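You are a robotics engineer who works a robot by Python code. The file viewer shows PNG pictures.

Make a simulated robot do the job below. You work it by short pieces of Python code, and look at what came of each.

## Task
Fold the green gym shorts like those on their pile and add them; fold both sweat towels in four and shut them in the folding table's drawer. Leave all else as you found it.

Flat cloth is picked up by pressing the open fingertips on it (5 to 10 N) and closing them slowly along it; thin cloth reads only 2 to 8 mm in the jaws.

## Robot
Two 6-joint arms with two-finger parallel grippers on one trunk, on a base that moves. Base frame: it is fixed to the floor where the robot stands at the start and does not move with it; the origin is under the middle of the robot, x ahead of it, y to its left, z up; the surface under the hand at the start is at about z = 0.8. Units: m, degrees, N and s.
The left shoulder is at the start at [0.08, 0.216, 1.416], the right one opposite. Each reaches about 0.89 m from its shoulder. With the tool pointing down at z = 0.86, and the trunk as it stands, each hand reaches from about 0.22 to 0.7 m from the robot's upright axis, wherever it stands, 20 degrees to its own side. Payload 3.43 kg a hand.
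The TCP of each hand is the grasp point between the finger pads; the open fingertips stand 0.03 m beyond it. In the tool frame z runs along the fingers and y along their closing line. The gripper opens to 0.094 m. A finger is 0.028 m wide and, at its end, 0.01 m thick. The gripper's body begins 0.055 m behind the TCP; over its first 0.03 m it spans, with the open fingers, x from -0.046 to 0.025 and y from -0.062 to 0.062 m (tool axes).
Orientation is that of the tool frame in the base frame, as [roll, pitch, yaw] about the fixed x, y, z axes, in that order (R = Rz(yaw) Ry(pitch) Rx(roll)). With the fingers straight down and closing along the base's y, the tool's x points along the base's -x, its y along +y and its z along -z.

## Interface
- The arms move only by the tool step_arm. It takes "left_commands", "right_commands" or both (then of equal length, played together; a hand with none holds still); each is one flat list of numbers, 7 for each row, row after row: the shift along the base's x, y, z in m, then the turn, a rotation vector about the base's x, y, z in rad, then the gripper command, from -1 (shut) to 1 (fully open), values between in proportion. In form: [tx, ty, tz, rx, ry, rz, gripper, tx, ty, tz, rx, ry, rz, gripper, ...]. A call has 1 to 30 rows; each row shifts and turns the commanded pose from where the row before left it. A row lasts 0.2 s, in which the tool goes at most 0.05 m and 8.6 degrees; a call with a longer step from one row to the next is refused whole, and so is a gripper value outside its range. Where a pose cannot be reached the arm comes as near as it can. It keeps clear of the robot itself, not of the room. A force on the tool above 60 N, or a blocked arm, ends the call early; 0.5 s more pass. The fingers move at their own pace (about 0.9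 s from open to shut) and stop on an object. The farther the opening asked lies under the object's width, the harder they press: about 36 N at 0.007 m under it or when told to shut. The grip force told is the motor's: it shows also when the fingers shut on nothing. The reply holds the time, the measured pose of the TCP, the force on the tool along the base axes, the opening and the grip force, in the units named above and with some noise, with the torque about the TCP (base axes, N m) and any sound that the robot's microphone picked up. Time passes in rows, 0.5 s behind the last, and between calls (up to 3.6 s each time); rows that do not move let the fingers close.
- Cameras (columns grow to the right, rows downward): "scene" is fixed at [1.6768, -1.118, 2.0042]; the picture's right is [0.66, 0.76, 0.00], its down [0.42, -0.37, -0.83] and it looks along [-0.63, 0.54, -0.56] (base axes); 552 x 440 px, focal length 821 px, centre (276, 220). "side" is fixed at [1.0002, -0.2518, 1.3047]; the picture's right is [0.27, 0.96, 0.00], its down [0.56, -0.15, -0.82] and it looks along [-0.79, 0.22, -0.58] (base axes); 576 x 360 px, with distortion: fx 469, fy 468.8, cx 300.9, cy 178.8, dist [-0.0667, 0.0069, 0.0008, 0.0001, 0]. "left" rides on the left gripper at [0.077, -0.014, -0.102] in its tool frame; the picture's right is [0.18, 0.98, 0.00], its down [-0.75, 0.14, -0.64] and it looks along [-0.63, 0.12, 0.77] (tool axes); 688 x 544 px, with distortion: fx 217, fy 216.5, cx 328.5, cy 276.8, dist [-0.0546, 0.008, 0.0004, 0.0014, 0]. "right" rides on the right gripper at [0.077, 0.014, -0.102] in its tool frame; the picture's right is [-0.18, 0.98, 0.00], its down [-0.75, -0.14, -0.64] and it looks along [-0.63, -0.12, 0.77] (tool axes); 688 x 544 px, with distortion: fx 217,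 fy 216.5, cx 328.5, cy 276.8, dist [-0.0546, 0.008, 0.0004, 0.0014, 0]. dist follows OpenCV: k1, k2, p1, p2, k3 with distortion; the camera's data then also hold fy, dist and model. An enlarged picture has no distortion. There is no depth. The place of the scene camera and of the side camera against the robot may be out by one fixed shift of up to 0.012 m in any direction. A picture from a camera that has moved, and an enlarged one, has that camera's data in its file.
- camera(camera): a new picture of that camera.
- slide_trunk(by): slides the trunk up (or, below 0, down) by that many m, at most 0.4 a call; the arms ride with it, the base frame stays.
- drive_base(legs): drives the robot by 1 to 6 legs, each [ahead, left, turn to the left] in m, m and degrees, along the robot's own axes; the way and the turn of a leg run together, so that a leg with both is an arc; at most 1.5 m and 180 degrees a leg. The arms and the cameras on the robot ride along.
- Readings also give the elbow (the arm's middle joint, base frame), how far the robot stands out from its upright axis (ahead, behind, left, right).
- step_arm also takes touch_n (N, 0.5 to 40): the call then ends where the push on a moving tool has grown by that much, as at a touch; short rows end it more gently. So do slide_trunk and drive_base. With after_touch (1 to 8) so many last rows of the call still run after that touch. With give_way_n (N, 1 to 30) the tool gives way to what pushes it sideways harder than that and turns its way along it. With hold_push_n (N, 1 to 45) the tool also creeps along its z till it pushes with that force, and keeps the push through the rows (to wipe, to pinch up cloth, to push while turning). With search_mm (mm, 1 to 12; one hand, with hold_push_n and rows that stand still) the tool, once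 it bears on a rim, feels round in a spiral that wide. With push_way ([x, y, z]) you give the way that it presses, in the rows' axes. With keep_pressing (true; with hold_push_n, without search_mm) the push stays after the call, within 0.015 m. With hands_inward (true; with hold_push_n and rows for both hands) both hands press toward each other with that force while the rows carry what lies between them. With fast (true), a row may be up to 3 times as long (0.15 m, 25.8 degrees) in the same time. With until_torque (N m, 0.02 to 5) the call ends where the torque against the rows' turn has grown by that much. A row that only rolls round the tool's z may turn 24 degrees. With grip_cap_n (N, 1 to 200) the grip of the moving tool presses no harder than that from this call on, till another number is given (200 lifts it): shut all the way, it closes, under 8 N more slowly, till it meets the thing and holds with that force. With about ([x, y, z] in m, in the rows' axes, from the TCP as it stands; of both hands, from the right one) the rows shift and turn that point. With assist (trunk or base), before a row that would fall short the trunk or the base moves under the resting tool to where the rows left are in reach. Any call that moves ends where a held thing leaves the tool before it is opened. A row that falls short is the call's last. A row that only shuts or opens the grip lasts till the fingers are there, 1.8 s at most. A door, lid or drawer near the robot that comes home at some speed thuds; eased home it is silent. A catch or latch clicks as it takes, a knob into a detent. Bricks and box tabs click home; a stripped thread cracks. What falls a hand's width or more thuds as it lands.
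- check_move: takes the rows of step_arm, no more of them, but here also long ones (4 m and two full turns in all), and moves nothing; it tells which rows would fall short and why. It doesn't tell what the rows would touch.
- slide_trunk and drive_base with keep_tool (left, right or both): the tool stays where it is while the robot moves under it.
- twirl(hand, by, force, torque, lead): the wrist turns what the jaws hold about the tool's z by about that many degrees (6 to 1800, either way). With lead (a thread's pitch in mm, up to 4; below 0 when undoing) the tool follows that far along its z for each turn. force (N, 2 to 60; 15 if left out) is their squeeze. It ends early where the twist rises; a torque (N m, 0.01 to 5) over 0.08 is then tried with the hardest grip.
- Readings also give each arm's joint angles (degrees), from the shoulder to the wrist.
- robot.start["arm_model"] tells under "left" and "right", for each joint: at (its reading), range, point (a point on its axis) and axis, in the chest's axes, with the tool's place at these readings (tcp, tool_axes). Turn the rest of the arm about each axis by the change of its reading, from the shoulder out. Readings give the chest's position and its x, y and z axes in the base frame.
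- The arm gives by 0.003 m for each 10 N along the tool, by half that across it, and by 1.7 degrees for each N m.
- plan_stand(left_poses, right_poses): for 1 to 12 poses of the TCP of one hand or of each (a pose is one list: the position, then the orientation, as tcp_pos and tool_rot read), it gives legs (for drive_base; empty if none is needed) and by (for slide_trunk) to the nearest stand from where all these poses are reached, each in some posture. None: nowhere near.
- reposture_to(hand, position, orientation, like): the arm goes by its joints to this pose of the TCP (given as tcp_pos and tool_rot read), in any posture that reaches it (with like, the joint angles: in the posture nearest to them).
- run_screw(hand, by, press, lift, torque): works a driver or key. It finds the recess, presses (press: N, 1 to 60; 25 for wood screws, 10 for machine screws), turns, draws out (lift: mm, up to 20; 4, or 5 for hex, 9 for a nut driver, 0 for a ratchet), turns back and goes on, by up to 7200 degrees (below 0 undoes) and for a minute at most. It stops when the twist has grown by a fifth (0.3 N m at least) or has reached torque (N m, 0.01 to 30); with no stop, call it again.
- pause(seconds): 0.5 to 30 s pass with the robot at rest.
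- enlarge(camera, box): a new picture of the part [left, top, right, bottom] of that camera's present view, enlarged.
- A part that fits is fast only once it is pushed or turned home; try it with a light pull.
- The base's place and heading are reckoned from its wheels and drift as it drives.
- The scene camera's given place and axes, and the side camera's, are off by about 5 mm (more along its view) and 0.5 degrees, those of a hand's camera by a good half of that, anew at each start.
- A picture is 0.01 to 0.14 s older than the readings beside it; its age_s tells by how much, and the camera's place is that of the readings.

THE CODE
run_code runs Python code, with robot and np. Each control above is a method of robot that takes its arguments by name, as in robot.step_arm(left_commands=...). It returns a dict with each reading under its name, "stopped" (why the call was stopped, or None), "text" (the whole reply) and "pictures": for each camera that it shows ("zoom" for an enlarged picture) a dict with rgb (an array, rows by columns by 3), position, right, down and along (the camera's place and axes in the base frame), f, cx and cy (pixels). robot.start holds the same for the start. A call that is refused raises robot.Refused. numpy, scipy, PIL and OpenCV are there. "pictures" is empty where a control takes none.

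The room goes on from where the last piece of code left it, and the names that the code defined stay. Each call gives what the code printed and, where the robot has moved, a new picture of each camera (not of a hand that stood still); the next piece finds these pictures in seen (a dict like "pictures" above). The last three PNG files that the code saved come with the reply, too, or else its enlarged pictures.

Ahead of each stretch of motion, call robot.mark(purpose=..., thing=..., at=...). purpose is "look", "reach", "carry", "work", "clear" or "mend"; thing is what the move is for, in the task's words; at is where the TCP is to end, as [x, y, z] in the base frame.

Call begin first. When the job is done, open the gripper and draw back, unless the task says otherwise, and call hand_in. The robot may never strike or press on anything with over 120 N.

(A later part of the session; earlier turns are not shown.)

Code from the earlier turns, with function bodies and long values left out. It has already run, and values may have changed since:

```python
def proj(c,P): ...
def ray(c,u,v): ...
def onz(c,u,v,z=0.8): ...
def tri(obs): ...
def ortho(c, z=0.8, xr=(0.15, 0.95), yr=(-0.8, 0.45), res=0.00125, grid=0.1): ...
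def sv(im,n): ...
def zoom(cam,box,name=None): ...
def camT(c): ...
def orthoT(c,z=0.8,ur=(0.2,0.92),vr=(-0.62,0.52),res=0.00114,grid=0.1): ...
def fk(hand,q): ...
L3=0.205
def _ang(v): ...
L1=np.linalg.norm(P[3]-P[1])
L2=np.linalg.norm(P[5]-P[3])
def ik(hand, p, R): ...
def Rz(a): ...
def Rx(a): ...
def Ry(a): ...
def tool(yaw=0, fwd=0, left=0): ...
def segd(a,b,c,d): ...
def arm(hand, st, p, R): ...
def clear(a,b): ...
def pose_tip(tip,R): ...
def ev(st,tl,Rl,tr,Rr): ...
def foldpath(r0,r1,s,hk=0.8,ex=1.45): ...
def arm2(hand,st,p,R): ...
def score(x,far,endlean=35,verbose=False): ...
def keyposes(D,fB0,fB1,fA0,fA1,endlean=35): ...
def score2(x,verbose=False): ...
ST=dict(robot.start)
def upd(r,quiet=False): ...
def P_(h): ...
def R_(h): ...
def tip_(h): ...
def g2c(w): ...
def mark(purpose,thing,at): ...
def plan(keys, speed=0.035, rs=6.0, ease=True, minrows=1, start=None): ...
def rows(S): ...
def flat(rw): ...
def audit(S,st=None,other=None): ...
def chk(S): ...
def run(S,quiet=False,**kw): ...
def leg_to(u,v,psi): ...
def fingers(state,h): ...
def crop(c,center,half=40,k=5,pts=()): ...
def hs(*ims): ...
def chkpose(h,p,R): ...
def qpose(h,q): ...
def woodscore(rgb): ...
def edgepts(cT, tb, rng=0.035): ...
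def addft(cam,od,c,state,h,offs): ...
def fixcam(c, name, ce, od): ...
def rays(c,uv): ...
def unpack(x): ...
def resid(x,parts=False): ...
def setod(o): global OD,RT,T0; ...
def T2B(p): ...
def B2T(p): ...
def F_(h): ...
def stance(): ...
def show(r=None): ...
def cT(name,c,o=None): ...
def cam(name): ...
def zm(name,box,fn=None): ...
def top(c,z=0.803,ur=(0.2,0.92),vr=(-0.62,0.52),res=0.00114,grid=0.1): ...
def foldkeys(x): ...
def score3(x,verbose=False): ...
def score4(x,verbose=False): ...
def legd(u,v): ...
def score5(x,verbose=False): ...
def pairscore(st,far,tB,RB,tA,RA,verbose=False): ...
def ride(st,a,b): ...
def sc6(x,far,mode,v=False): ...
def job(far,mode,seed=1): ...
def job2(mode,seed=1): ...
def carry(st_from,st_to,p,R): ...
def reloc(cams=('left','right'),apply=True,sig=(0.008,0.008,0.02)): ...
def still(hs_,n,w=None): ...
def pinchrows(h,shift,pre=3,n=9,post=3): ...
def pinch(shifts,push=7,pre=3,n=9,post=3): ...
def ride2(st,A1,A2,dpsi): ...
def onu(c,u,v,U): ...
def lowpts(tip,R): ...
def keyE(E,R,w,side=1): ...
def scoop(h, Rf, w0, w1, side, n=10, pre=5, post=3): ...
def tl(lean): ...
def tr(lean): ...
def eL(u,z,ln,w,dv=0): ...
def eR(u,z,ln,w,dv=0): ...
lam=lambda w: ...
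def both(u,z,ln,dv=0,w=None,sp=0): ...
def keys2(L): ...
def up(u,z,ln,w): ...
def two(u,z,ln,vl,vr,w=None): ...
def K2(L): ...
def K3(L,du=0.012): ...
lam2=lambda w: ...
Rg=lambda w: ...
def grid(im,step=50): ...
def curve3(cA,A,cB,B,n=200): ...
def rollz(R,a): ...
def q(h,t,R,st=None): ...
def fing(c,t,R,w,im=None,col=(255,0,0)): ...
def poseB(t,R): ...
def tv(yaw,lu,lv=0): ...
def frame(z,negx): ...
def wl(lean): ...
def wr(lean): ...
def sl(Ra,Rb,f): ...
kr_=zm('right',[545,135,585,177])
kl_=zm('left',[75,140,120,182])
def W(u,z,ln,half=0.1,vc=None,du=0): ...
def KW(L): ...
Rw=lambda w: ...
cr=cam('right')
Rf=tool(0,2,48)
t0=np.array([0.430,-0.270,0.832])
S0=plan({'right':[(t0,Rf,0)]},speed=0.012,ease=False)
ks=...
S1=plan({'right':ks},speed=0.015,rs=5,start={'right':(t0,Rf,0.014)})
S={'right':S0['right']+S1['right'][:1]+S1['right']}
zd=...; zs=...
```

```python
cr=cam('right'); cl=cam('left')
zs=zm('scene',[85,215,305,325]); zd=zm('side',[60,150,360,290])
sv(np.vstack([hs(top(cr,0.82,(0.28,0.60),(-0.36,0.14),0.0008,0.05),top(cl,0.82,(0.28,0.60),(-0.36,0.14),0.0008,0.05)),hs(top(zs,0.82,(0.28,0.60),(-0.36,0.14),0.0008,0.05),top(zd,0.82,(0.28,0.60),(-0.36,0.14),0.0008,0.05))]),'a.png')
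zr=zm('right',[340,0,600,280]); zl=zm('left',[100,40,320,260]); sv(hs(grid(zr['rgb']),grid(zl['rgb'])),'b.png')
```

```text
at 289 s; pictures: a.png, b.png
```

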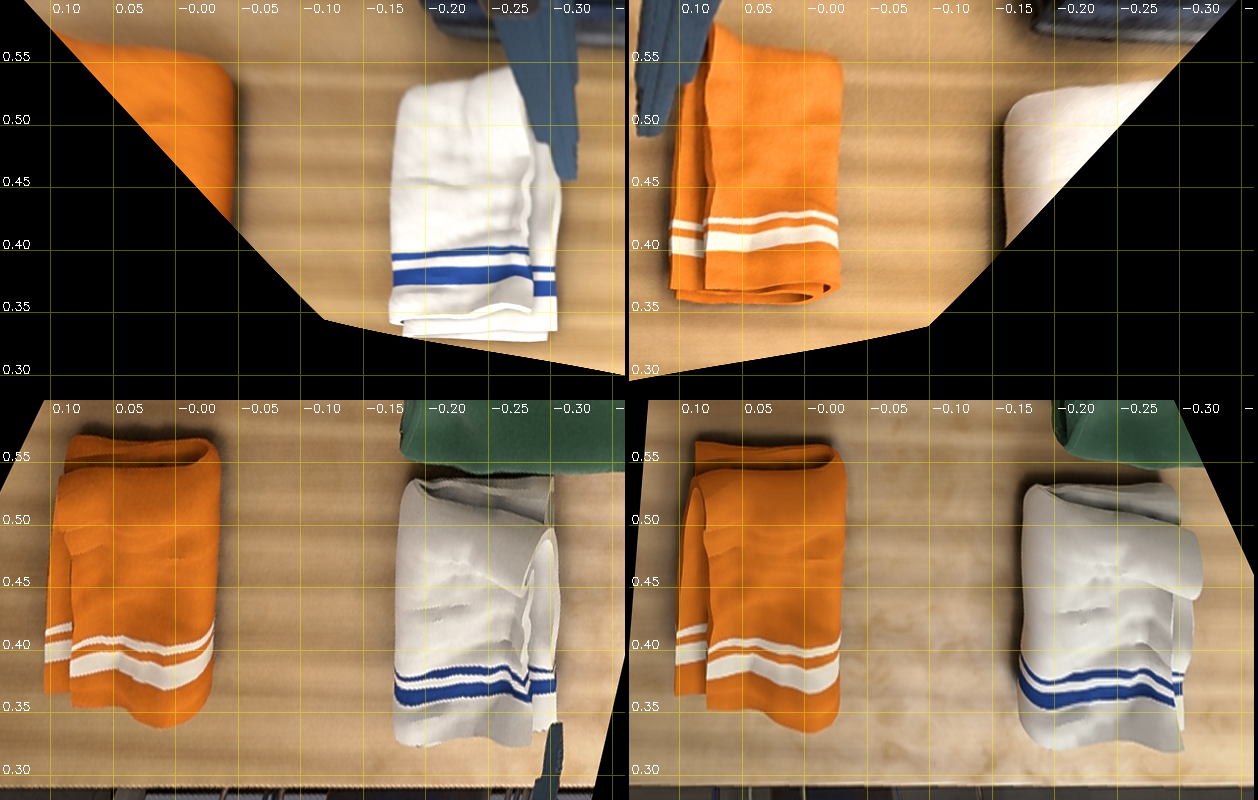

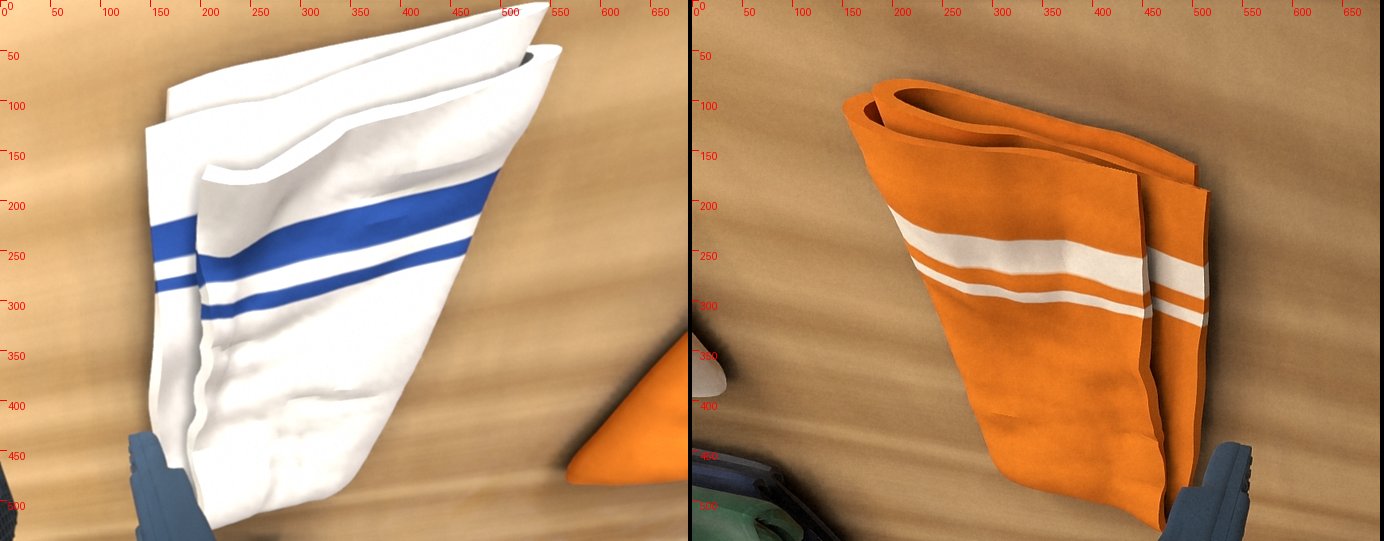

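```python
zs=zm('scene',[40,0,260,250]); zd=zm('side',[170,0,390,170]); sv(grid(zs['rgb']),'a.png'); sv(grid(zd['rgb']),'b.png'); print(L1,L2,L3,stance())
```

```text
0.36427937081311645 0.31972544471780784 0.205 (np.float64(-0.09378355023133576), np.float64(-0.07157508547518018), np.float64(-0.24839162198111353), 1.3891)
at 289 s; pictures: a.png, b.png
```

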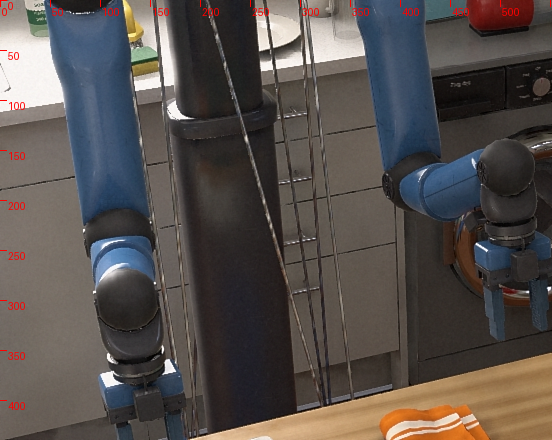

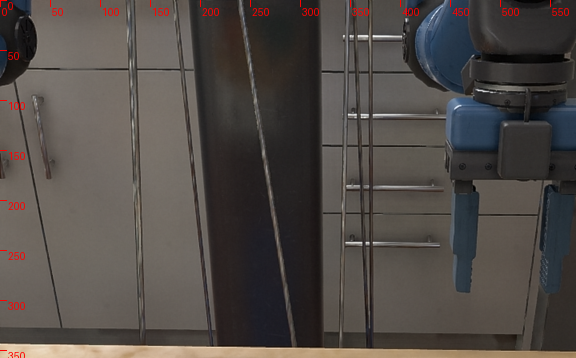

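```python
def line2(c1,a1,b1,c2,a2,b2,zs_=(0.3,0.65,0.78,1.0)):
    n1=np.cross(ray(c1,*a1),ray(c1,*b1)); n2=np.cross(ray(c2,*a2),ray(c2,*b2)); out=[]
    for z in zs_:
        p=np.linalg.solve(np.array([n1,n2,[0,0,1]]),[n1@c1['position'],n2@c2['position'],z]); out.append((p-[stance()[0],stance()[1],0]).round(3).tolist())
    return out
print('A',line2(zs,(208,0),(321,403),zd,(240,0),(294,345)))
print('col',line2(zs,(222,200),(250,410),zd,(255,0),(269,345)))
for nm,a,b in (('R1',(133,80),(172,350)),('R2',(159,50),(194,420))):
    for nm2,c,d in (('s1',(130,0),(142,345)),('s2',(176,0),(213,345))): print(nm,nm2,line2(zs,a,b,zd,c,d))
for nm,a,b in (('L1',(266,0),(324,403)),('L2',(297,0),(351,398))):
    for nm2,c,d in (('s3',(349,0),(341,345)),('s4',(371,0),(370,345))): print(nm,nm2,line2(zs,a,b,zd,c,d))
```

```text
A [[0.209, 0.104, 0.3], [0.139, 0.057, 0.65], [0.112, 0.039, 0.78], [0.068, 0.009, 1.0]]
col [[-0.105, -0.001, 0.3], [-0.138, -0.003, 0.65], [-0.15, -0.003, 0.78], [-0.17, -0.004, 1.0]]
R1 s1 [[0.119, -0.166, 0.3], [0.033, -0.153, 0.65], [0.0, -0.149, 0.78], [-0.054, -0.141, 1.0]]
R1 s2 [[-0.235, -0.106, 0.3], [-0.224, -0.11, 0.65], [-0.219, -0.112, 0.78], [-0.213, -0.115, 1.0]]
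R2 s1 [[0.133, -0.163, 0.3], [0.085, -0.143, 0.65], [0.067, -0.135, 0.78], [0.036, -0.123, 1.0]]
R2 s2 [[-0.188, -0.098, 0.3], [-0.146, -0.096, 0.65], [-0.13, -0.095, 0.78], [-0.103, -0.094, 1.0]]
L1 s3 [[0.044, 0.107, 0.3], [-0.063, 0.112, 0.65], [-0.103, 0.114, 0.78], [-0.171, 0.117, 1.0]]
L1 s4 [[-0.158, 0.158, 0.3], [-0.222, 0.152, 0.65], [-0.246, 0.15, 0.78], [-0.286, 0.146, 1.0]]
L2 s3 [[0.226, 0.108, 0.3], [0.121, 0.113, 0.65], [0.082, 0.115, 0.78], [0.016, 0.118, 1.0]]
L2 s4 [[0.049, 0.156, 0.3], [-0.016, 0.15, 0.65], [-0.04, 0.148, 0.78], [-0.081, 0.144, 1.0]]
at 289 s; pictures: none, as the robot has not moved
```

```python
Ro=lambda w:tool(-1,0,lam(w))
w0=0.052; E=np.array([0.455,-0.037,0.8045])
S=plan({'left':[((0.44,0.04,0.895),tool(0,5,10),0.052),keyE(E+[0,-0.002,0.035],Ro(w0),w0,-1),keyE(E,Ro(w0),w0,-1)]},speed=0.025)
if audit(S):
    mark('reach','orange sweat towel, fold edge',S['left'][-1][0]); r=run(S)
    zl=zm('left',[200,40,480,290]); zd=zm('side',[210,150,380,290]); zr=zm('right',[540,100,688,280]); sv(hs(zl['rgb'],zd['rgb'],zr['rgb']),'a.png')
```

```text
rows 12 unreach [] margin (3.6, 'left', 1, 'joint', 4) clear (0.154, 11) elbow z 1.04 max dq 8
left joints allow a turn about the tool's z of: [190.0, -140.0]
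  left tip [ 0.4551 -0.012   0.8112] z [ 0.01  0.27 -0.96] w 0.0537 gF 0.0 F [-1.5 -1.1 -0.4] q [-25.  28.   0.  60. -14. -94.  24.]
  right tip [ 0.4276 -0.3528  0.8898] z [ 0.1  -0.   -0.99] w 0.049 gF 0.1 F [ 1.5  0.7 -0.4] q [   8.   13.    0.   98.    1. -105.   -8.]
  stance [-0.094 -0.072 -0.248  1.389] t 291.7
at 292 s; pictures: scene, left, side, a.png
```

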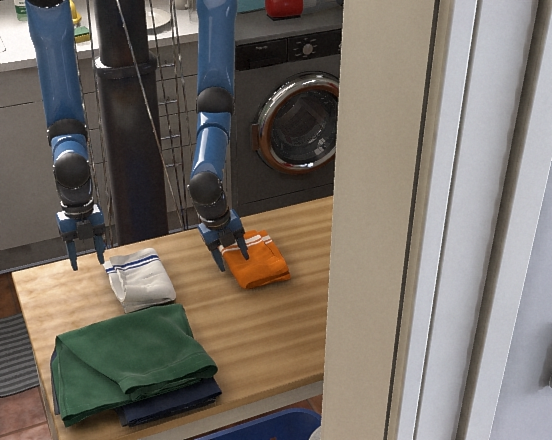

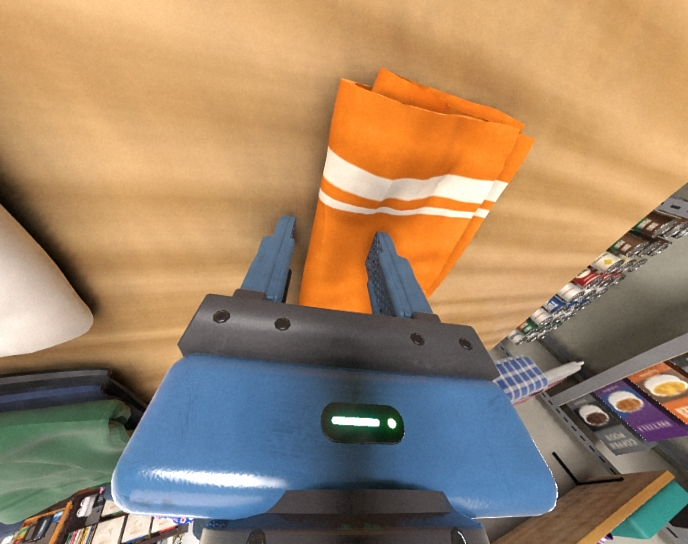

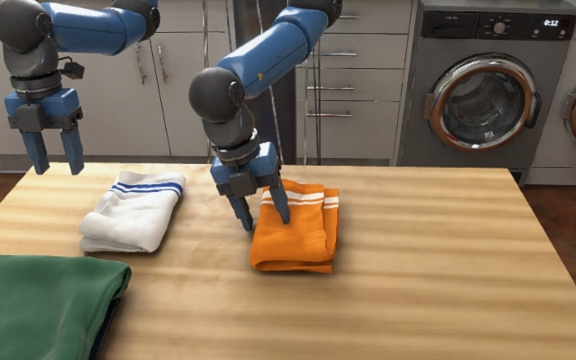

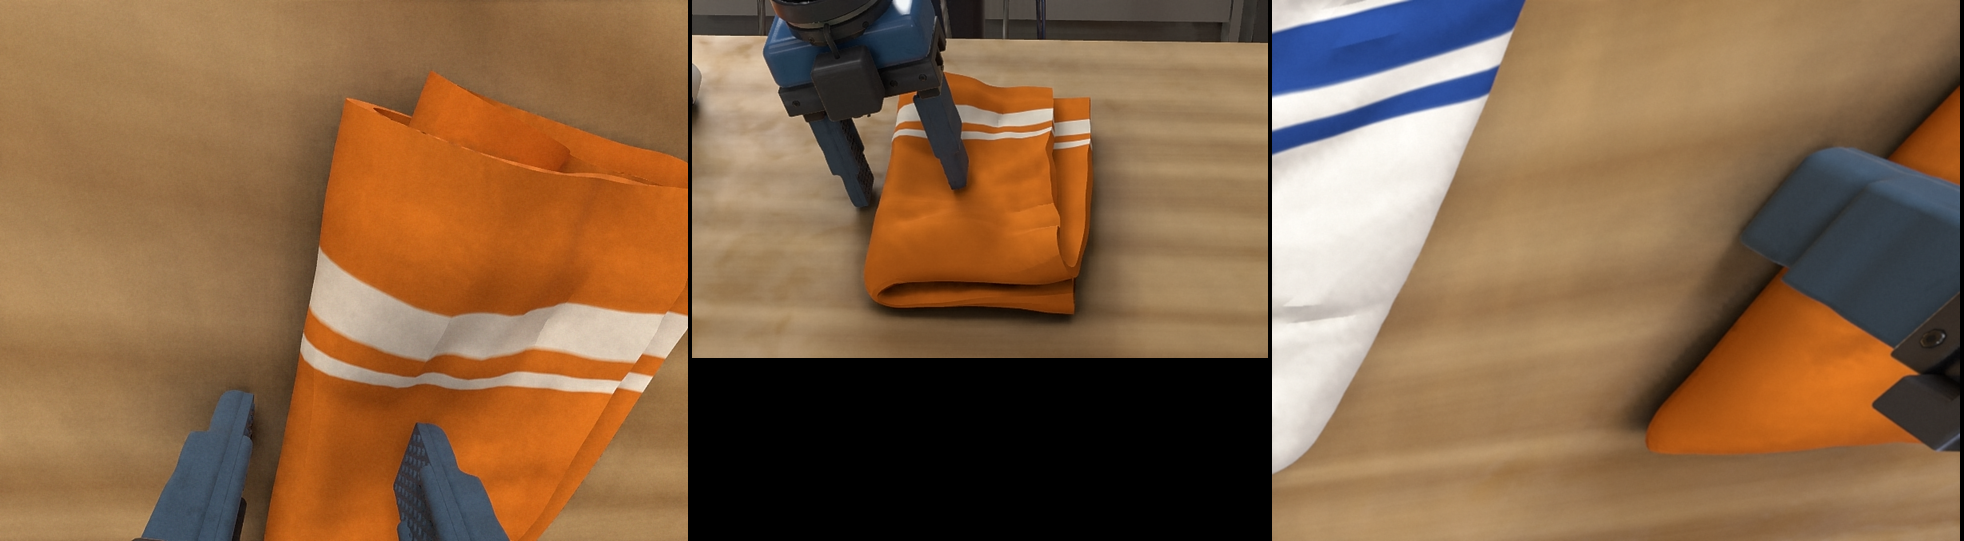

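```python
S={'left':scoop('left',Ro,0.053,0.02,1,n=8,pre=4,post=3)}
if audit(S):
    r=run(S,hold_push_n=7,push_way=[0,0,-1])
    zl=zm('left',[200,40,480,290]); zd=zm('side',[210,150,380,290]); zs=zm('scene',[190,205,310,300]); sv(hs(zl['rgb'],zd['rgb'],zs['rgb']),'a.png')
```

```text
rows 15 unreach [] margin (19.7, 'left', 10, 'joint', 4) clear (0.1, 15) elbow z 1.08 max dq 7
left joints allow a turn about the tool's z of: [200.0, -140.0]
  left tip [0.4556 0.005  0.8089] z [ 0.01  0.58 -0.81] w 0.0095 gF 35.9 F [-0.8 -3.5  5.7] q [-30.  38.   0.  36. -30. -93.  33.]
  right tip [ 0.4268 -0.3529  0.8902] z [ 0.1  -0.   -0.99] w 0.049 gF 0.1 F [0.9 0.6 0.3] q [   8.   13.    0.   98.    1. -105.   -8.]
  stance [-0.094 -0.072 -0.248  1.389] t 295.4
at 295 s; pictures: scene, left, side, a.png
```

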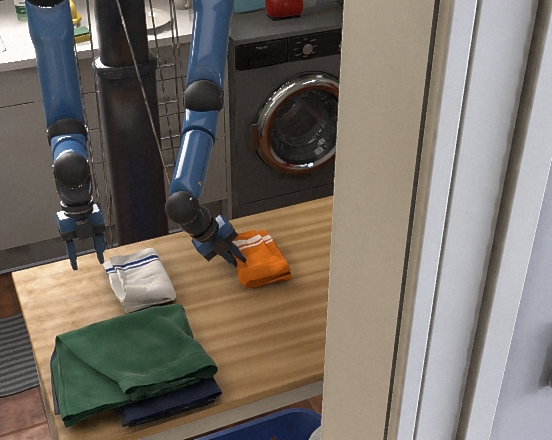

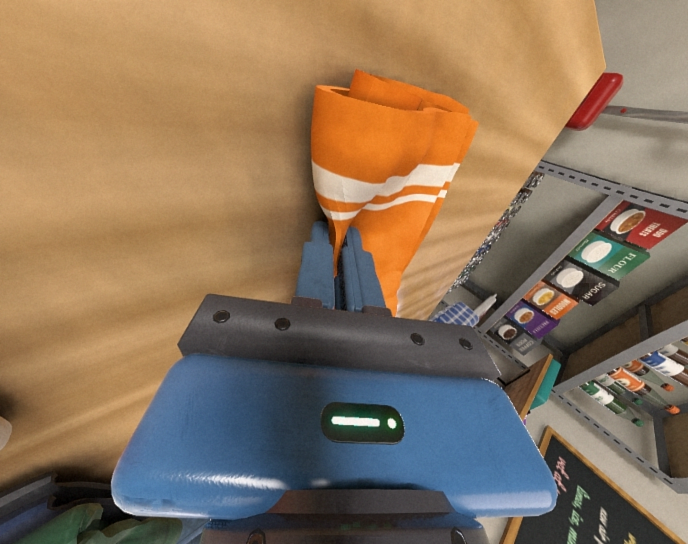

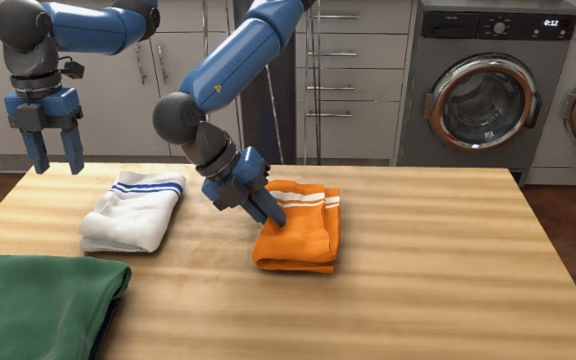

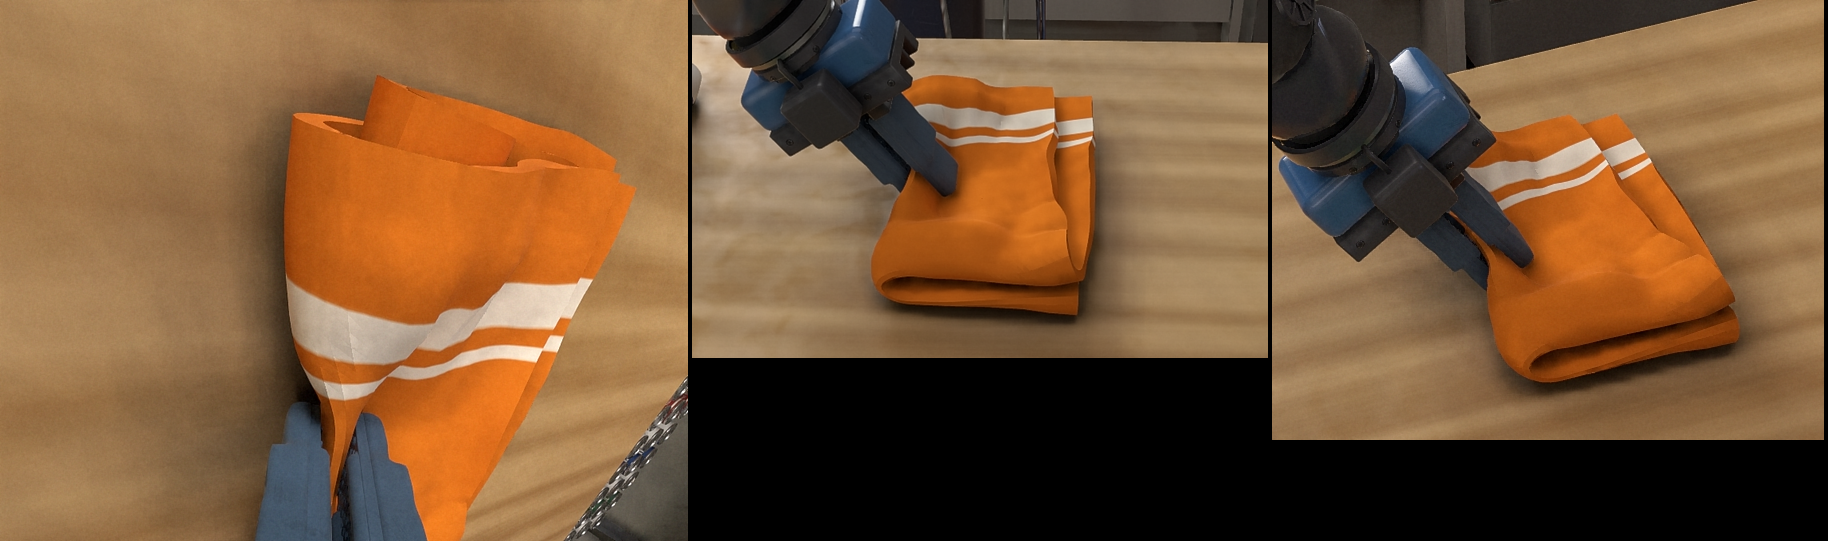

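```python
S=plan({'left':[((0.455,0.018,0.85),tool(-1,0,37),0),((0.455,0.06,0.915),tool(-1,0,40),0),((0.455,0.12,0.95),tool(-1,0,40),0)]},speed=0.018)
if audit(S):
    mark('carry','orange sweat towel',S['left'][-1][0]); r=run(S)
    zl=zm('left',[200,40,480,290]); zd=zm('side',[280,70,450,220]); zs=zm('scene',[220,150,350,270]); sv(hs(zl['rgb'],zd['rgb'],zs['rgb']),'a.png')
```

```text
rows 12 unreach [] margin (-0.3, 'left', 11, 'joint', 4) clear (0.099, 0) elbow z 1.07 max dq 6
at 295 s; pictures: none, as the robot has not moved
```

```python
S=plan({'left':[((0.457,0.018,0.85),tool(-1,0,37),0),((0.462,0.06,0.905),tool(-1,2,40),0),((0.468,0.115,0.932),tool(-1,3,40),0)]},speed=0.018)
if audit(S):
    mark('carry','orange sweat towel',S['left'][-1][0]); r=run(S)
    zl=zm('left',[200,40,480,290]); zd=zm('side',[280,80,450,240]); zs=zm('scene',[220,150,350,280]); sv(hs(zl['rgb'],zd['rgb'],zs['rgb']),'a.png')
```

```text
rows 11 unreach [] margin (4.5, 'left', 9, 'joint', 4) clear (0.099, 0) elbow z 1.07 max dq 5
left joints allow a turn about the tool's z of: [170.0, -160.0]
  left tip [0.4677 0.1157 0.9284] z [ 0.06  0.63 -0.77] w 0.0087 gF 34.1 F [ 0.4 -2.6 -4.2] q [ -20.   24.    0.   79.  -41. -110.    6.]
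  right tip [ 0.4278 -0.3525  0.8898] z [ 0.1  -0.   -0.99] w 0.049 gF 0.0 F [0.3 0.3 0.4] q [   8.   13.    0.   98.    1. -105.   -8.]
  stance [-0.094 -0.072 -0.248  1.389] t 298.1
at 298 s; pictures: scene, left, side, a.png
```

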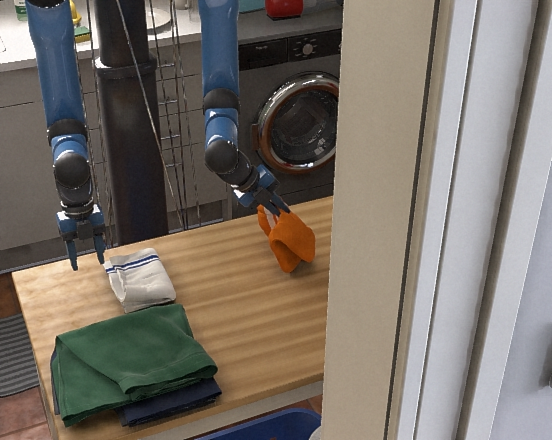

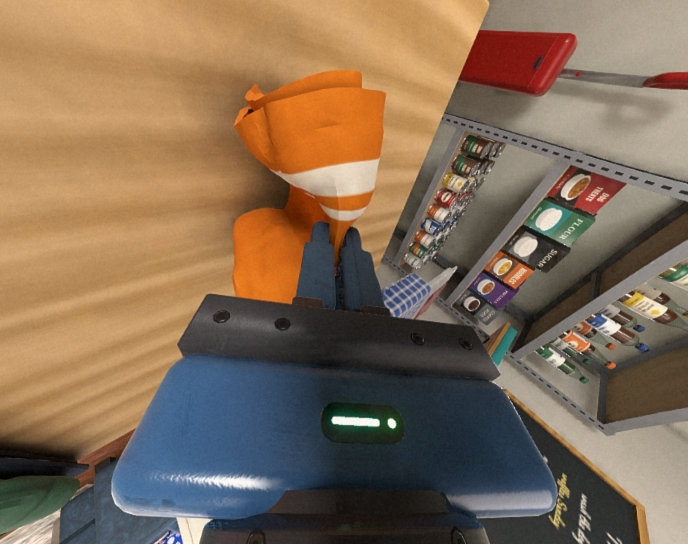

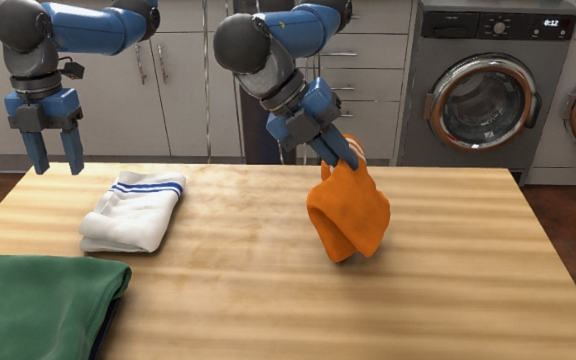

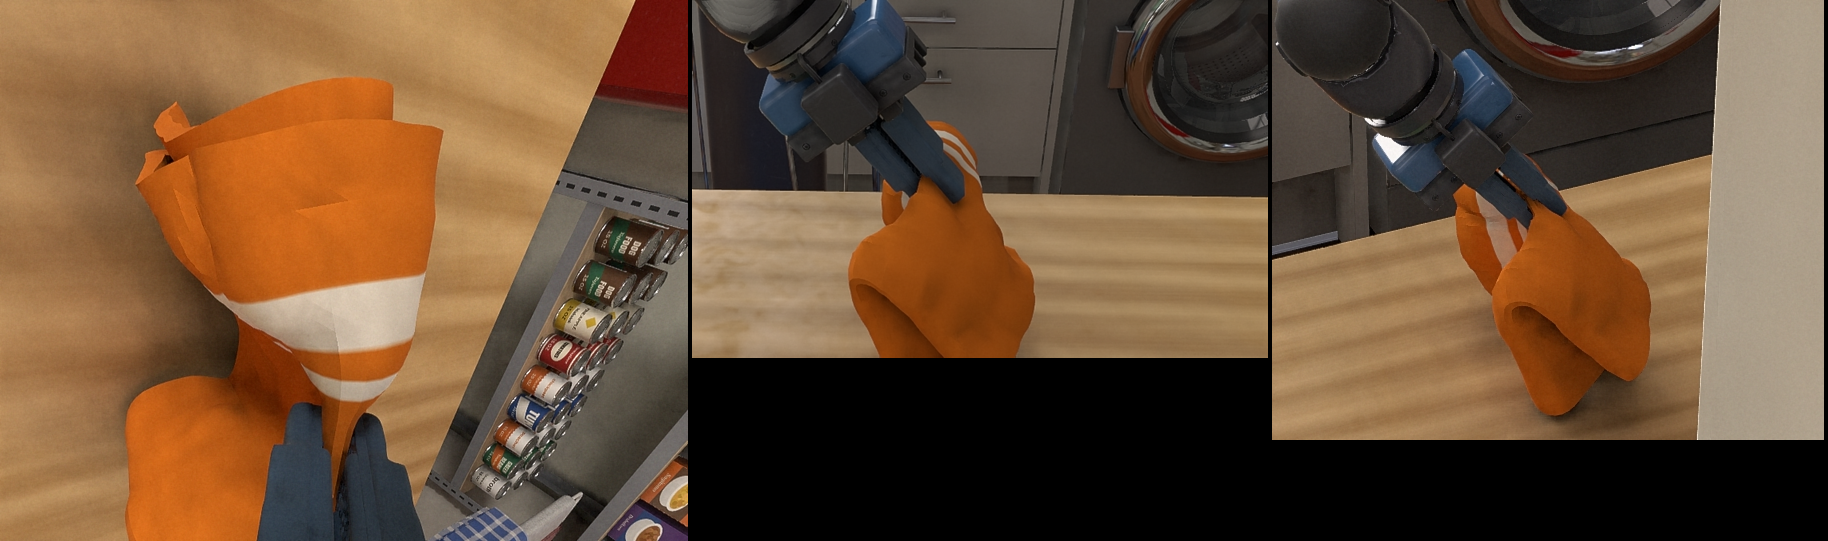

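```python
for st in [(-0.33,-0.07,0,1.389),(-0.35,-0.07,0,1.389),(-0.33,-0.07,0,1.33)]:
    print(st)
    for u,l in [(0.25,45),(0.25,38),(0.15,32),(0.05,24),(-0.05,15)]:
        R=tool(0,l,0); print('  ',u,l,q('right',np.array([u,-0.209,0.714])+0.018*R[:,2],R,st))
for st in [(-0.245,-0.2,0,1.389),(-0.245,-0.2,0,1.30),(-0.245,-0.25,0,1.30),(-0.245,-0.25,0,1.25)]:
    print(st)
    for t,R in [((0.125,0.03,0.88),tool(0,3,40)),((0.125,-0.12,0.69),tool(0,0,35)),((0.43,-0.19,0.81),tool(0,0,-15)),((0.43,-0.205,0.81),tool(0,0,-35)),((0.43,-0.205,0.81),tool(0,8,-35)),((0.40,-0.25,0.94),tool(0,8,-35)),((0.125,-0.42,0.88),tool(0,3,-40)),((0.125,-0.29,0.69),tool(0,0,-35))]:
        print('  ',t,q('left',t,R,st))
```

```text
(-0.33, -0.07, 0, 1.389)
   0.25 45 ([-12.0, 7.0, 0.0, 58.0, -23.0, -23.0, 31.0], 42.5, [-0.17, -0.27, 1.03])
   0.25 38 ([-12.0, 9.0, 0.0, 59.0, -14.0, -32.0, 21.0], 43.2, [-0.16, -0.27, 1.04])
   0.15 32 ([-15.0, -6.0, 0.0, 79.0, -12.0, -43.0, 21.0], 40.0, [-0.25, -0.29, 1.02])
   0.05 24 ([-20.0, -17.0, 0.0, 92.0, -10.0, -52.0, 24.0], 35.1, [-0.32, -0.31, 1.03])
   -0.05 15 ([-28.0, -27.0, 0.0, 100.0, -8.0, -60.0, 31.0], 27.0, [-0.37, -0.35, 1.05])
(-0.35, -0.07, 0, 1.389)
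   0.25 45 ([-12.0, 11.0, 0.0, 53.0, -24.0, -21.0, 31.0], 43.2, [-0.17, -0.26, 1.04])
   0.25 38 ([-11.0, 13.0, 0.0, 54.0, -14.0, -30.0, 21.0], 43.8, [-0.16, -0.26, 1.04])
   0.15 32 ([-14.0, -2.0, 0.0, 76.0, -11.0, -42.0, 20.0], 40.9, [-0.25, -0.28, 1.03])
   0.05 24 ([-18.0, -14.0, 0.0, 90.0, -9.0, -53.0, 22.0], 36.7, [-0.32, -0.3, 1.03])
   -0.05 15 ([-25.0, -24.0, 0.0, 99.0, -7.0, -61.0, 28.0], 30.0, [-0.37, -0.33, 1.04])
(-0.33, -0.07, 0, 1.33)
   0.25 45 ([-12.0, 2.0, 0.0, 76.0, -16.0, -35.0, 22.0], 42.5, [-0.2, -0.27, 0.97])
   0.25 38 ([-12.0, 5.0, 0.0, 76.0, -10.0, -44.0, 17.0], 43.2, [-0.18, -0.27, 0.97])
   0.15 32 ([-15.0, -8.0, 0.0, 93.0, -10.0, -54.0, 19.0], 40.0, [-0.27, -0.29, 0.97])
   0.05 24 ([-20.0, -20.0, 0.0, 105.0, -9.0, -63.0, 22.0], 35.1, [-0.33, -0.32, 0.98])
   -0.05 15 ([-28.0, -30.0, 0.0, 113.0, -7.0, -70.0, 30.0], 27.0, [-0.38, -0.36, 1.0])
(-0.245, -0.2, 0, 1.389)
   (0.125, 0.03, 0.88) ([-26.0, -7.0, 0.0, 110.0, -41.0, -114.0, 12.0], 1.4, [-0.17, 0.02, 1.03])
   (0.125, -0.12, 0.69) ([-43.0, 14.0, 0.0, 52.0, -25.0, -91.0, 48.0], 12.0, [-0.08, -0.07, 1.05])
   (0.43, -0.19, 0.81) None
   (0.43, -0.205, 0.81) None
   (0.43, -0.205, 0.81) None
   (0.4, -0.25, 0.94) ([-14.0, 33.0, 0.0, 68.0, 31.0, -84.0, 18.0], 31.5, [0.06, -0.04, 1.11])
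   (0.125, -0.42, 0.88) ([-46.0, 7.0, 0.0, 95.0, 26.0, -70.0, 45.0], 9.3, [-0.11, -0.04, 1.03])
   (0.125, -0.29, 0.69) ([-30.0, 2.0, 0.0, 67.0, 37.0, -56.0, 13.0], 24.5, [-0.12, -0.01, 1.03])
(-0.245, -0.2, 0, 1.3)
   (0.125, 0.03, 0.88) ([-26.0, -4.0, 0.0, 123.0, -47.0, -126.0, -1.0], -10.5, [-0.15, 0.01, 0.94])
   (0.125, -0.12, 0.69) ([-43.0, 7.0, 0.0, 78.0, -26.0, -109.0, 40.0], 6.2, [-0.1, -0.04, 0.95])
   (0.43, -0.19, 0.81) ([-14.0, 49.0, 0.0, 38.0, 15.0, -84.0, 13.0], 31.3, [0.12, -0.05, 1.09])
   (0.43, -0.205, 0.81) ([-8.0, 47.0, 0.0, 35.0, 35.0, -79.0, 2.0], 32.8, [0.12, -0.03, 1.08])
   (0.43, -0.205, 0.81) ([-9.0, 38.0, 0.0, 52.0, 34.0, -77.0, 7.0], 37.9, [0.08, -0.02, 1.04])
   (0.4, -0.25, 0.94) ([-14.0, 36.0, 0.0, 78.0, 31.0, -95.0, 25.0], 19.6, [0.07, -0.04, 1.03])
   (0.125, -0.42, 0.88) ([-46.0, 10.0, 0.0, 107.0, 24.0, -84.0, 52.0], 9.3, [-0.1, -0.05, 0.95])
   (0.125, -0.29, 0.69) ([-30.0, -2.0, 0.0, 89.0, 32.0, -70.0, 24.0], 24.5, [-0.15, 0.0, 0.94])
(-0.245, -0.25, 0, 1.3)
   (0.125, 0.03, 0.88) ([-17.0, -6.0, 0.0, 126.0, -46.0, -120.0, -8.0], -4.9, [-0.17, -0.03, 0.94])
   (0.125, -0.12, 0.69) ([-37.0, 2.0, 0.0, 84.0, -29.0, -107.0, 34.0], 7.9, [-0.13, -0.06, 0.94])
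   (0.43, -0.19, 0.81) ([-9.0, 46.0, 0.0, 44.0, 15.0, -88.0, 9.0], 27.3, [0.12, -0.08, 1.07])
   (0.43, -0.205, 0.81) ([-3.0, 45.0, 0.0, 38.0, 35.0, -83.0, -1.0], 31.9, [0.12, -0.05, 1.07])
   (0.43, -0.205, 0.81) ([-4.0, 37.0, 0.0, 55.0, 34.0, -81.0, 4.0], 34.2, [0.08, -0.05, 1.03])
   (0.4, -0.25, 0.94) ([-9.0, 35.0, 0.0, 81.0, 33.0, -99.0, 22.0], 16.0, [0.07, -0.07, 1.02])
   (0.125, -0.42, 0.88) ([-40.0, 5.0, 0.0, 114.0, 27.0, -88.0, 48.0], 14.8, [-0.11, -0.08, 0.94])
   (0.125, -0.29, 0.69) ([-23.0, -6.0, 0.0, 93.0, 33.0, -75.0, 17.0], 32.4, [-0.17, -0.03, 0.94])
(-0.245, -0.25, 0, 1.25)
   (0.125, 0.03, 0.88) ([-17.0, -2.0, 0.0, 132.0, -51.0, -126.0, -17.0], -11.5, [-0.14, -0.04, 0.89])
   (0.125, -0.12, 0.69) ([-37.0, 1.0, 0.0, 94.0, -30.0, -115.0, 29.0], -0.1, [-0.13, -0.06, 0.89])
   (0.43, -0.19, 0.81) ([-9.0, 45.0, 0.0, 54.0, 15.0, -97.0, 11.0], 18.2, [0.11, -0.08, 1.02])
   (0.43, -0.205, 0.81) ([-3.0, 44.0, 0.0, 51.0, 35.0, -92.0, 6.0], 23.1, [0.11, -0.05, 1.01])
   (0.43, -0.205, 0.81) ([-4.0, 36.0, 0.0, 64.0, 34.0, -88.0, 9.0], 26.7, [0.08, -0.05, 0.98])
   (0.4, -0.25, 0.94) ([-9.0, 38.0, 0.0, 85.0, 34.0, -105.0, 26.0], 10.2, [0.08, -0.07, 0.99])
   (0.125, -0.42, 0.88) ([-40.0, 8.0, 0.0, 119.0, 27.0, -96.0, 52.0], 14.8, [-0.1, -0.09, 0.9])
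   (0.125, -0.29, 0.69) ([-23.0, -7.0, 0.0, 103.0, 32.0, -82.0, 22.0], 32.4, [-0.17, -0.03, 0.89])
at 298 s; pictures: none, as the robot has not moved
```

```python
mark('reach','drawer knob',(0.18,-0.35,0.92))
r=robot.drive_base(legs=[leg_to(-0.34,-0.07,0)]); upd(r,True); print(r['stopped']); reloc(); show()
RK=tool(0,42,0); KN=np.array([0.251,-0.209,0.714])
S=plan({'right':[((0.185,-0.27,0.83),tool(0,24,0),0.055),(KN-0.06*RK[:,2],RK,0.06)]},speed=0.03,rs=6)
if audit(S):
    mark('reach','drawer knob',S['right'][-1][0]); r=run(S)
```

```text
None
reloc {'left': {'n': 0, 'f': 0, 'l': 12, 'r': 0}, 'right': {'n': 0, 'f': 12, 'l': 3, 'r': 1}} med res 0.17 shift [-0.0031 -0.0005 -0.1936  0.    ]
  left tip [0.2146 0.115  0.9285] z [ 0.07  0.63 -0.77] w 0.0087 gF 33.9 F [ 1.  -1.6 -3.2] q [ -20.   24.    0.   79.  -41. -110.    6.]
  right tip [ 0.1728 -0.3535  0.89  ] z [ 0.1  -0.   -0.99] w 0.049 gF 0.1 F [ 1.4 -2.   0.7] q [   8.   13.    0.   98.    1. -105.   -9.]
  stance [-0.35  -0.07  -0.442  1.389] t 300.7
rows 8 unreach [] margin (9.8, 'right', 0, 'joint', 4) clear (0.158, 5) elbow z 1.03 max dq 11
right joints allow a turn about the tool's z of: [150.0, -190.0]
  left tip [0.2154 0.1151 0.928 ] z [ 0.07  0.63 -0.77] w 0.0087 gF 33.8 F [-0.4 -1.2 -3.1] q [ -20.   24.    0.   79.  -41. -110.    6.]
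  right tip [ 0.2117 -0.2081  0.7579] z [ 0.67 -0.   -0.75] w 0.06 gF 0.1 F [ 0.2 -0.4  1.5] q [-14.  -1.   0.  81. -14. -40.  21.]
  stance [-0.35  -0.07  -0.442  1.389] t 303.0
at 303 s; pictures: scene, right, left, side
```

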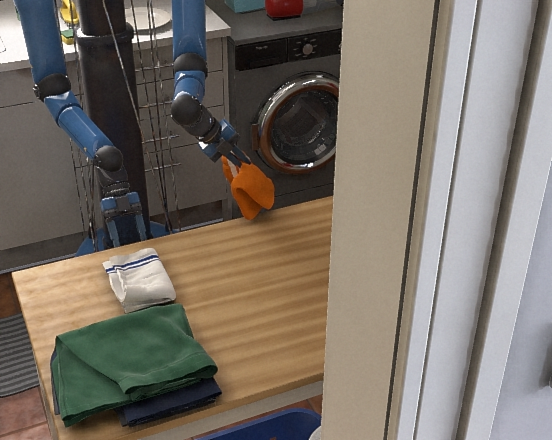

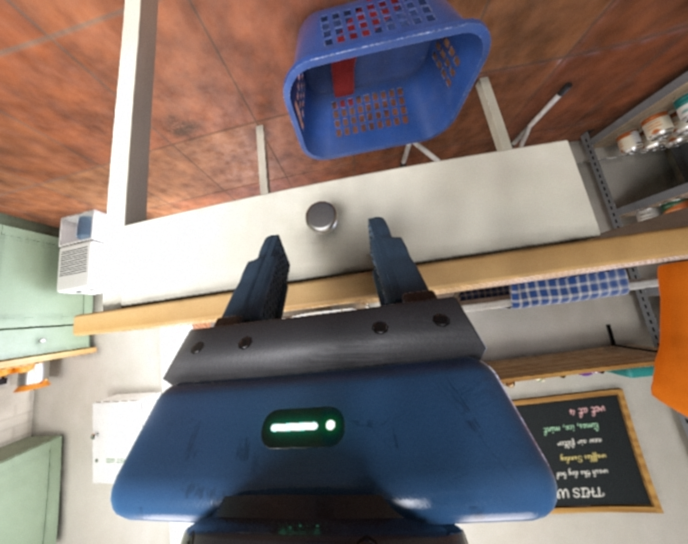

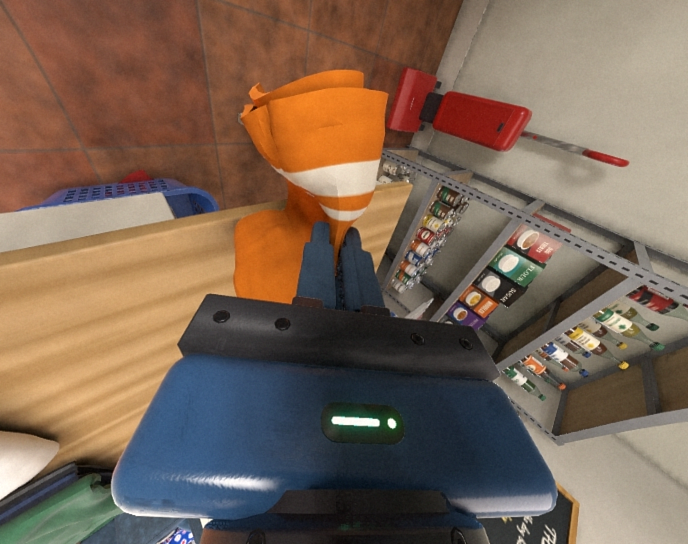

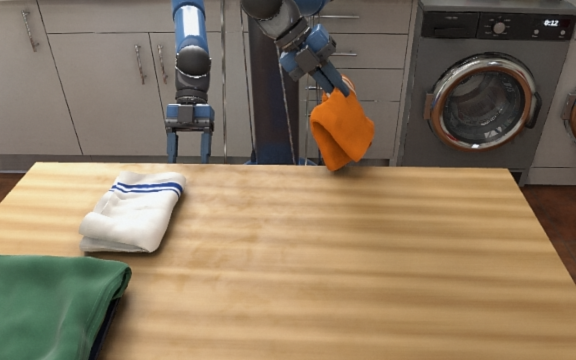

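```python
reloc(apply=False)
cr=cam('right'); cl=cam('left'); zr=zm('right',[280,180,370,255]); sv(grid(zr['rgb']),'a.png')
zl=zm('left',[0,140,250,290]); sv(grid(zl['rgb']),'b.png')
print(proj(zr,[0.2455,-0.209,0.714]),proj(cr,[[0.26,-0.3,0.7985],[0.26,-0.1,0.7985],[0.26,-0.507,0.7985]]))
# right hand in the fixed cameras, as a check of my place
zs=zm('scene',[85,165,175,255]); zd=zm('side',[140,80,260,175]); sv(hs(fing(zs,tip_('right'),R_('right'),0.06),fing(zd,tip_('right'),R_('right'),0.06)),'c.png')
```

```text
reloc {'left': {'n': 0, 'f': 0, 'l': 12, 'r': 0}, 'right': {'n': 0, 'f': 1, 'l': 0, 'r': 2}} med res 0.05 shift [ 0.     -0.0004 -0.0344  0.    ]
[331.00255688 207.87752536] [[243.81142124 314.33584568]
 [462.20492858 284.79731554]
 [ 79.69414059 335.01026564]]
at 303 s; pictures: a.png, b.png, c.png
```

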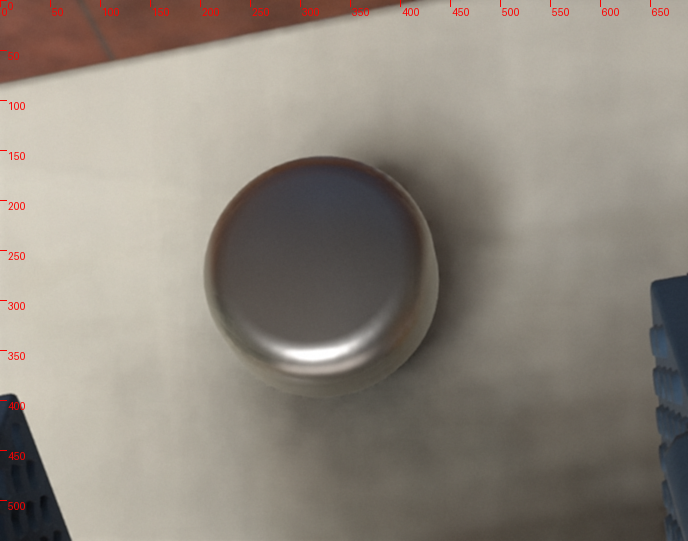

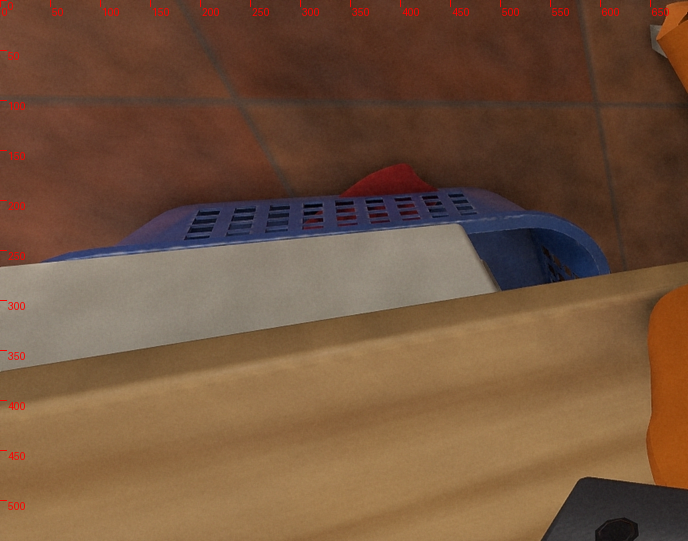

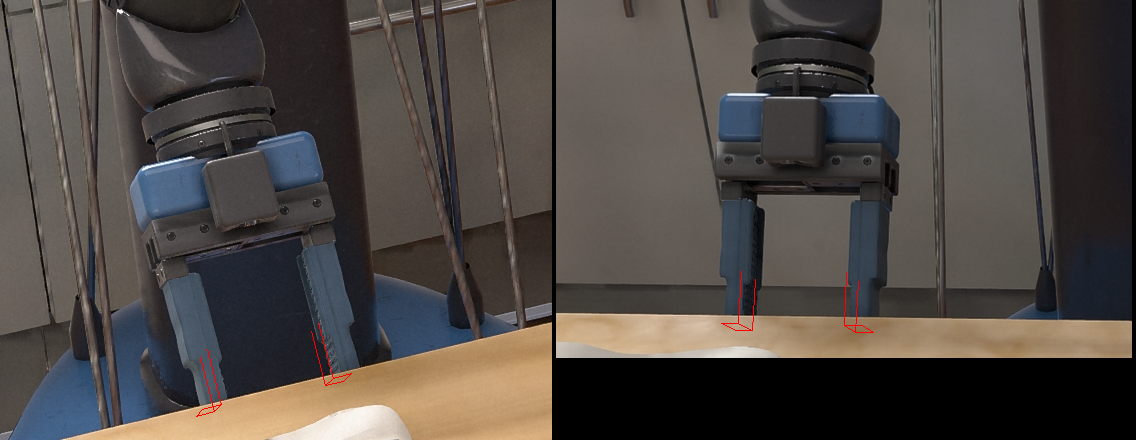

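```python
print('near edge',onz(zl,20,410,0.7985),onz(zl,600,310,0.7985))
p,er=tri([(zr,316,257),(kr_,412,280),(kl_,228,278)]); print('face',p,er)
d=np.linalg.norm(p-zr['position']); print('dia',228/zr['f']*((p-zr['position'])@zr['along']))
print('front corner low-left',tri([(cr,568,140),(zl,462,224)]))
for uu in (0.272,0.28):
    print(uu,[onu(cr,a,b,uu).round(3) for a,b in [(568,140),(600,235),(124,226),(121,305),(330,181)]])
print('top underside',onu(cr,450,261,0.26),onu(cr,450,286,0.26))
```

```text
near edge [ 0.25822015 -0.07778895  0.7985    ] [0.26251505 0.07164667 0.7985    ]
face [ 0.24678108 -0.21021034  0.71883037] [0.0017878721399014058, 0.001993884880469662, 0.0026554994914801417]
dia 0.029003994303246683
front corner low-left (array([0.2753013 , 0.04152422, 0.66993512]), [0.0005175427710982936, 0.0005175427710981637])
0.272 [array([0.272, 0.037, 0.672]), array([0.272, 0.036, 0.771]), array([ 0.272, -0.462,  0.671]), array([ 0.272, -0.463,  0.769]), array([ 0.272, -0.201,  0.672])]
0.28 [array([0.28 , 0.046, 0.667]), array([0.28 , 0.044, 0.77 ]), array([ 0.28 , -0.472,  0.666]), array([ 0.28 , -0.473,  0.768]), array([ 0.28 , -0.201,  0.666])]
top underside [ 0.26       -0.10577604  0.77643158] [ 0.26       -0.11023817  0.79806085]
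at 303 s; pictures: none, as the robot has not moved
```

```python
KN=np.array([0.252,-0.210,0.719])
def knob(D,lean,s=0.013,w=0):
    R=tool(0,lean,0); return (KN+[-D,0,0]+s*R[:,2],R,w)
S=plan({'right':[knob(0,42,w=0.05)]},speed=0.018)
L=S['right']
for w in (0.04,0.032,0.02,0,0,0): L.append((L[-1][0],L[-1][1],w))
if audit(S):
    r=run(S)
    if not r['stopped'] and 0.024<ST['right_gripper_width']<0.034:
        S=plan({'right':[knob(0.03,42)]},speed=0.005,ease=False)
        mark('work','drawer, pull open',S['right'][-1][0]); r=run(S,touch_n=35); print(r['text'][:300])
```

```text
rows 11 unreach [] margin (41.0, 'right', 0, 'joint', 0) clear (0.166, 0) elbow z 1.03 max dq 7
right joints allow a turn about the tool's z of: [150.0, -190.0]
  left tip [0.2154 0.1145 0.9282] z [ 0.07  0.63 -0.77] w 0.0087 gF 34.1 F [ 0.9  0.5 -2.7] q [ -20.   24.    0.   79.  -41. -110.    6.]
  right tip [ 0.2608 -0.2135  0.7097] z [ 0.67 -0.   -0.74] w 0.0296 gF 36.2 F [ 0.8 -5.4  2. ] q [-12.  10.   0.  57. -17. -27.  23.]
  stance [-0.35  -0.07  -0.442  1.389] t 306.5
right joints allow a turn about the tool's z of: [140.0, -190.0]
  left tip [0.2163 0.1133 0.9279] z [ 0.07  0.63 -0.77] w 0.0087 gF 33.6 F [ 0.9  0.1 -2.7] q [ -20.   24.    0.   79.  -41. -110.    6.]
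  right tip [ 0.236  -0.2133  0.7099] z [ 0.68 -0.   -0.74] w 0.0296 gF 35.8 F [ 12.9 -14.6   2. ] q [-13.   6.   0.  63. -18. -28.  25.]
  stance [-0.35  -0.07  -0.542  1.389] t 308.4
time: 308.4
left_tcp_pos: [0.2386, 0.0276, 0.951]
left_tool_rot: [140.4, 2.1, 160.0]
left_wrist_force: [0.9, -0.2, -2.7]
left_wrist_torque: [0.1, 0.09, 0.01]
left_gripper_width: 0.0087
left_finger_force: 33.6
left_joint angles: [-20.4, 24.4, 0.0, 78.6, -40.8, -109.5, 6.5]
left_elbow: [-0.064, 0.102,
at 308 s; pictures: scene, right, side
```

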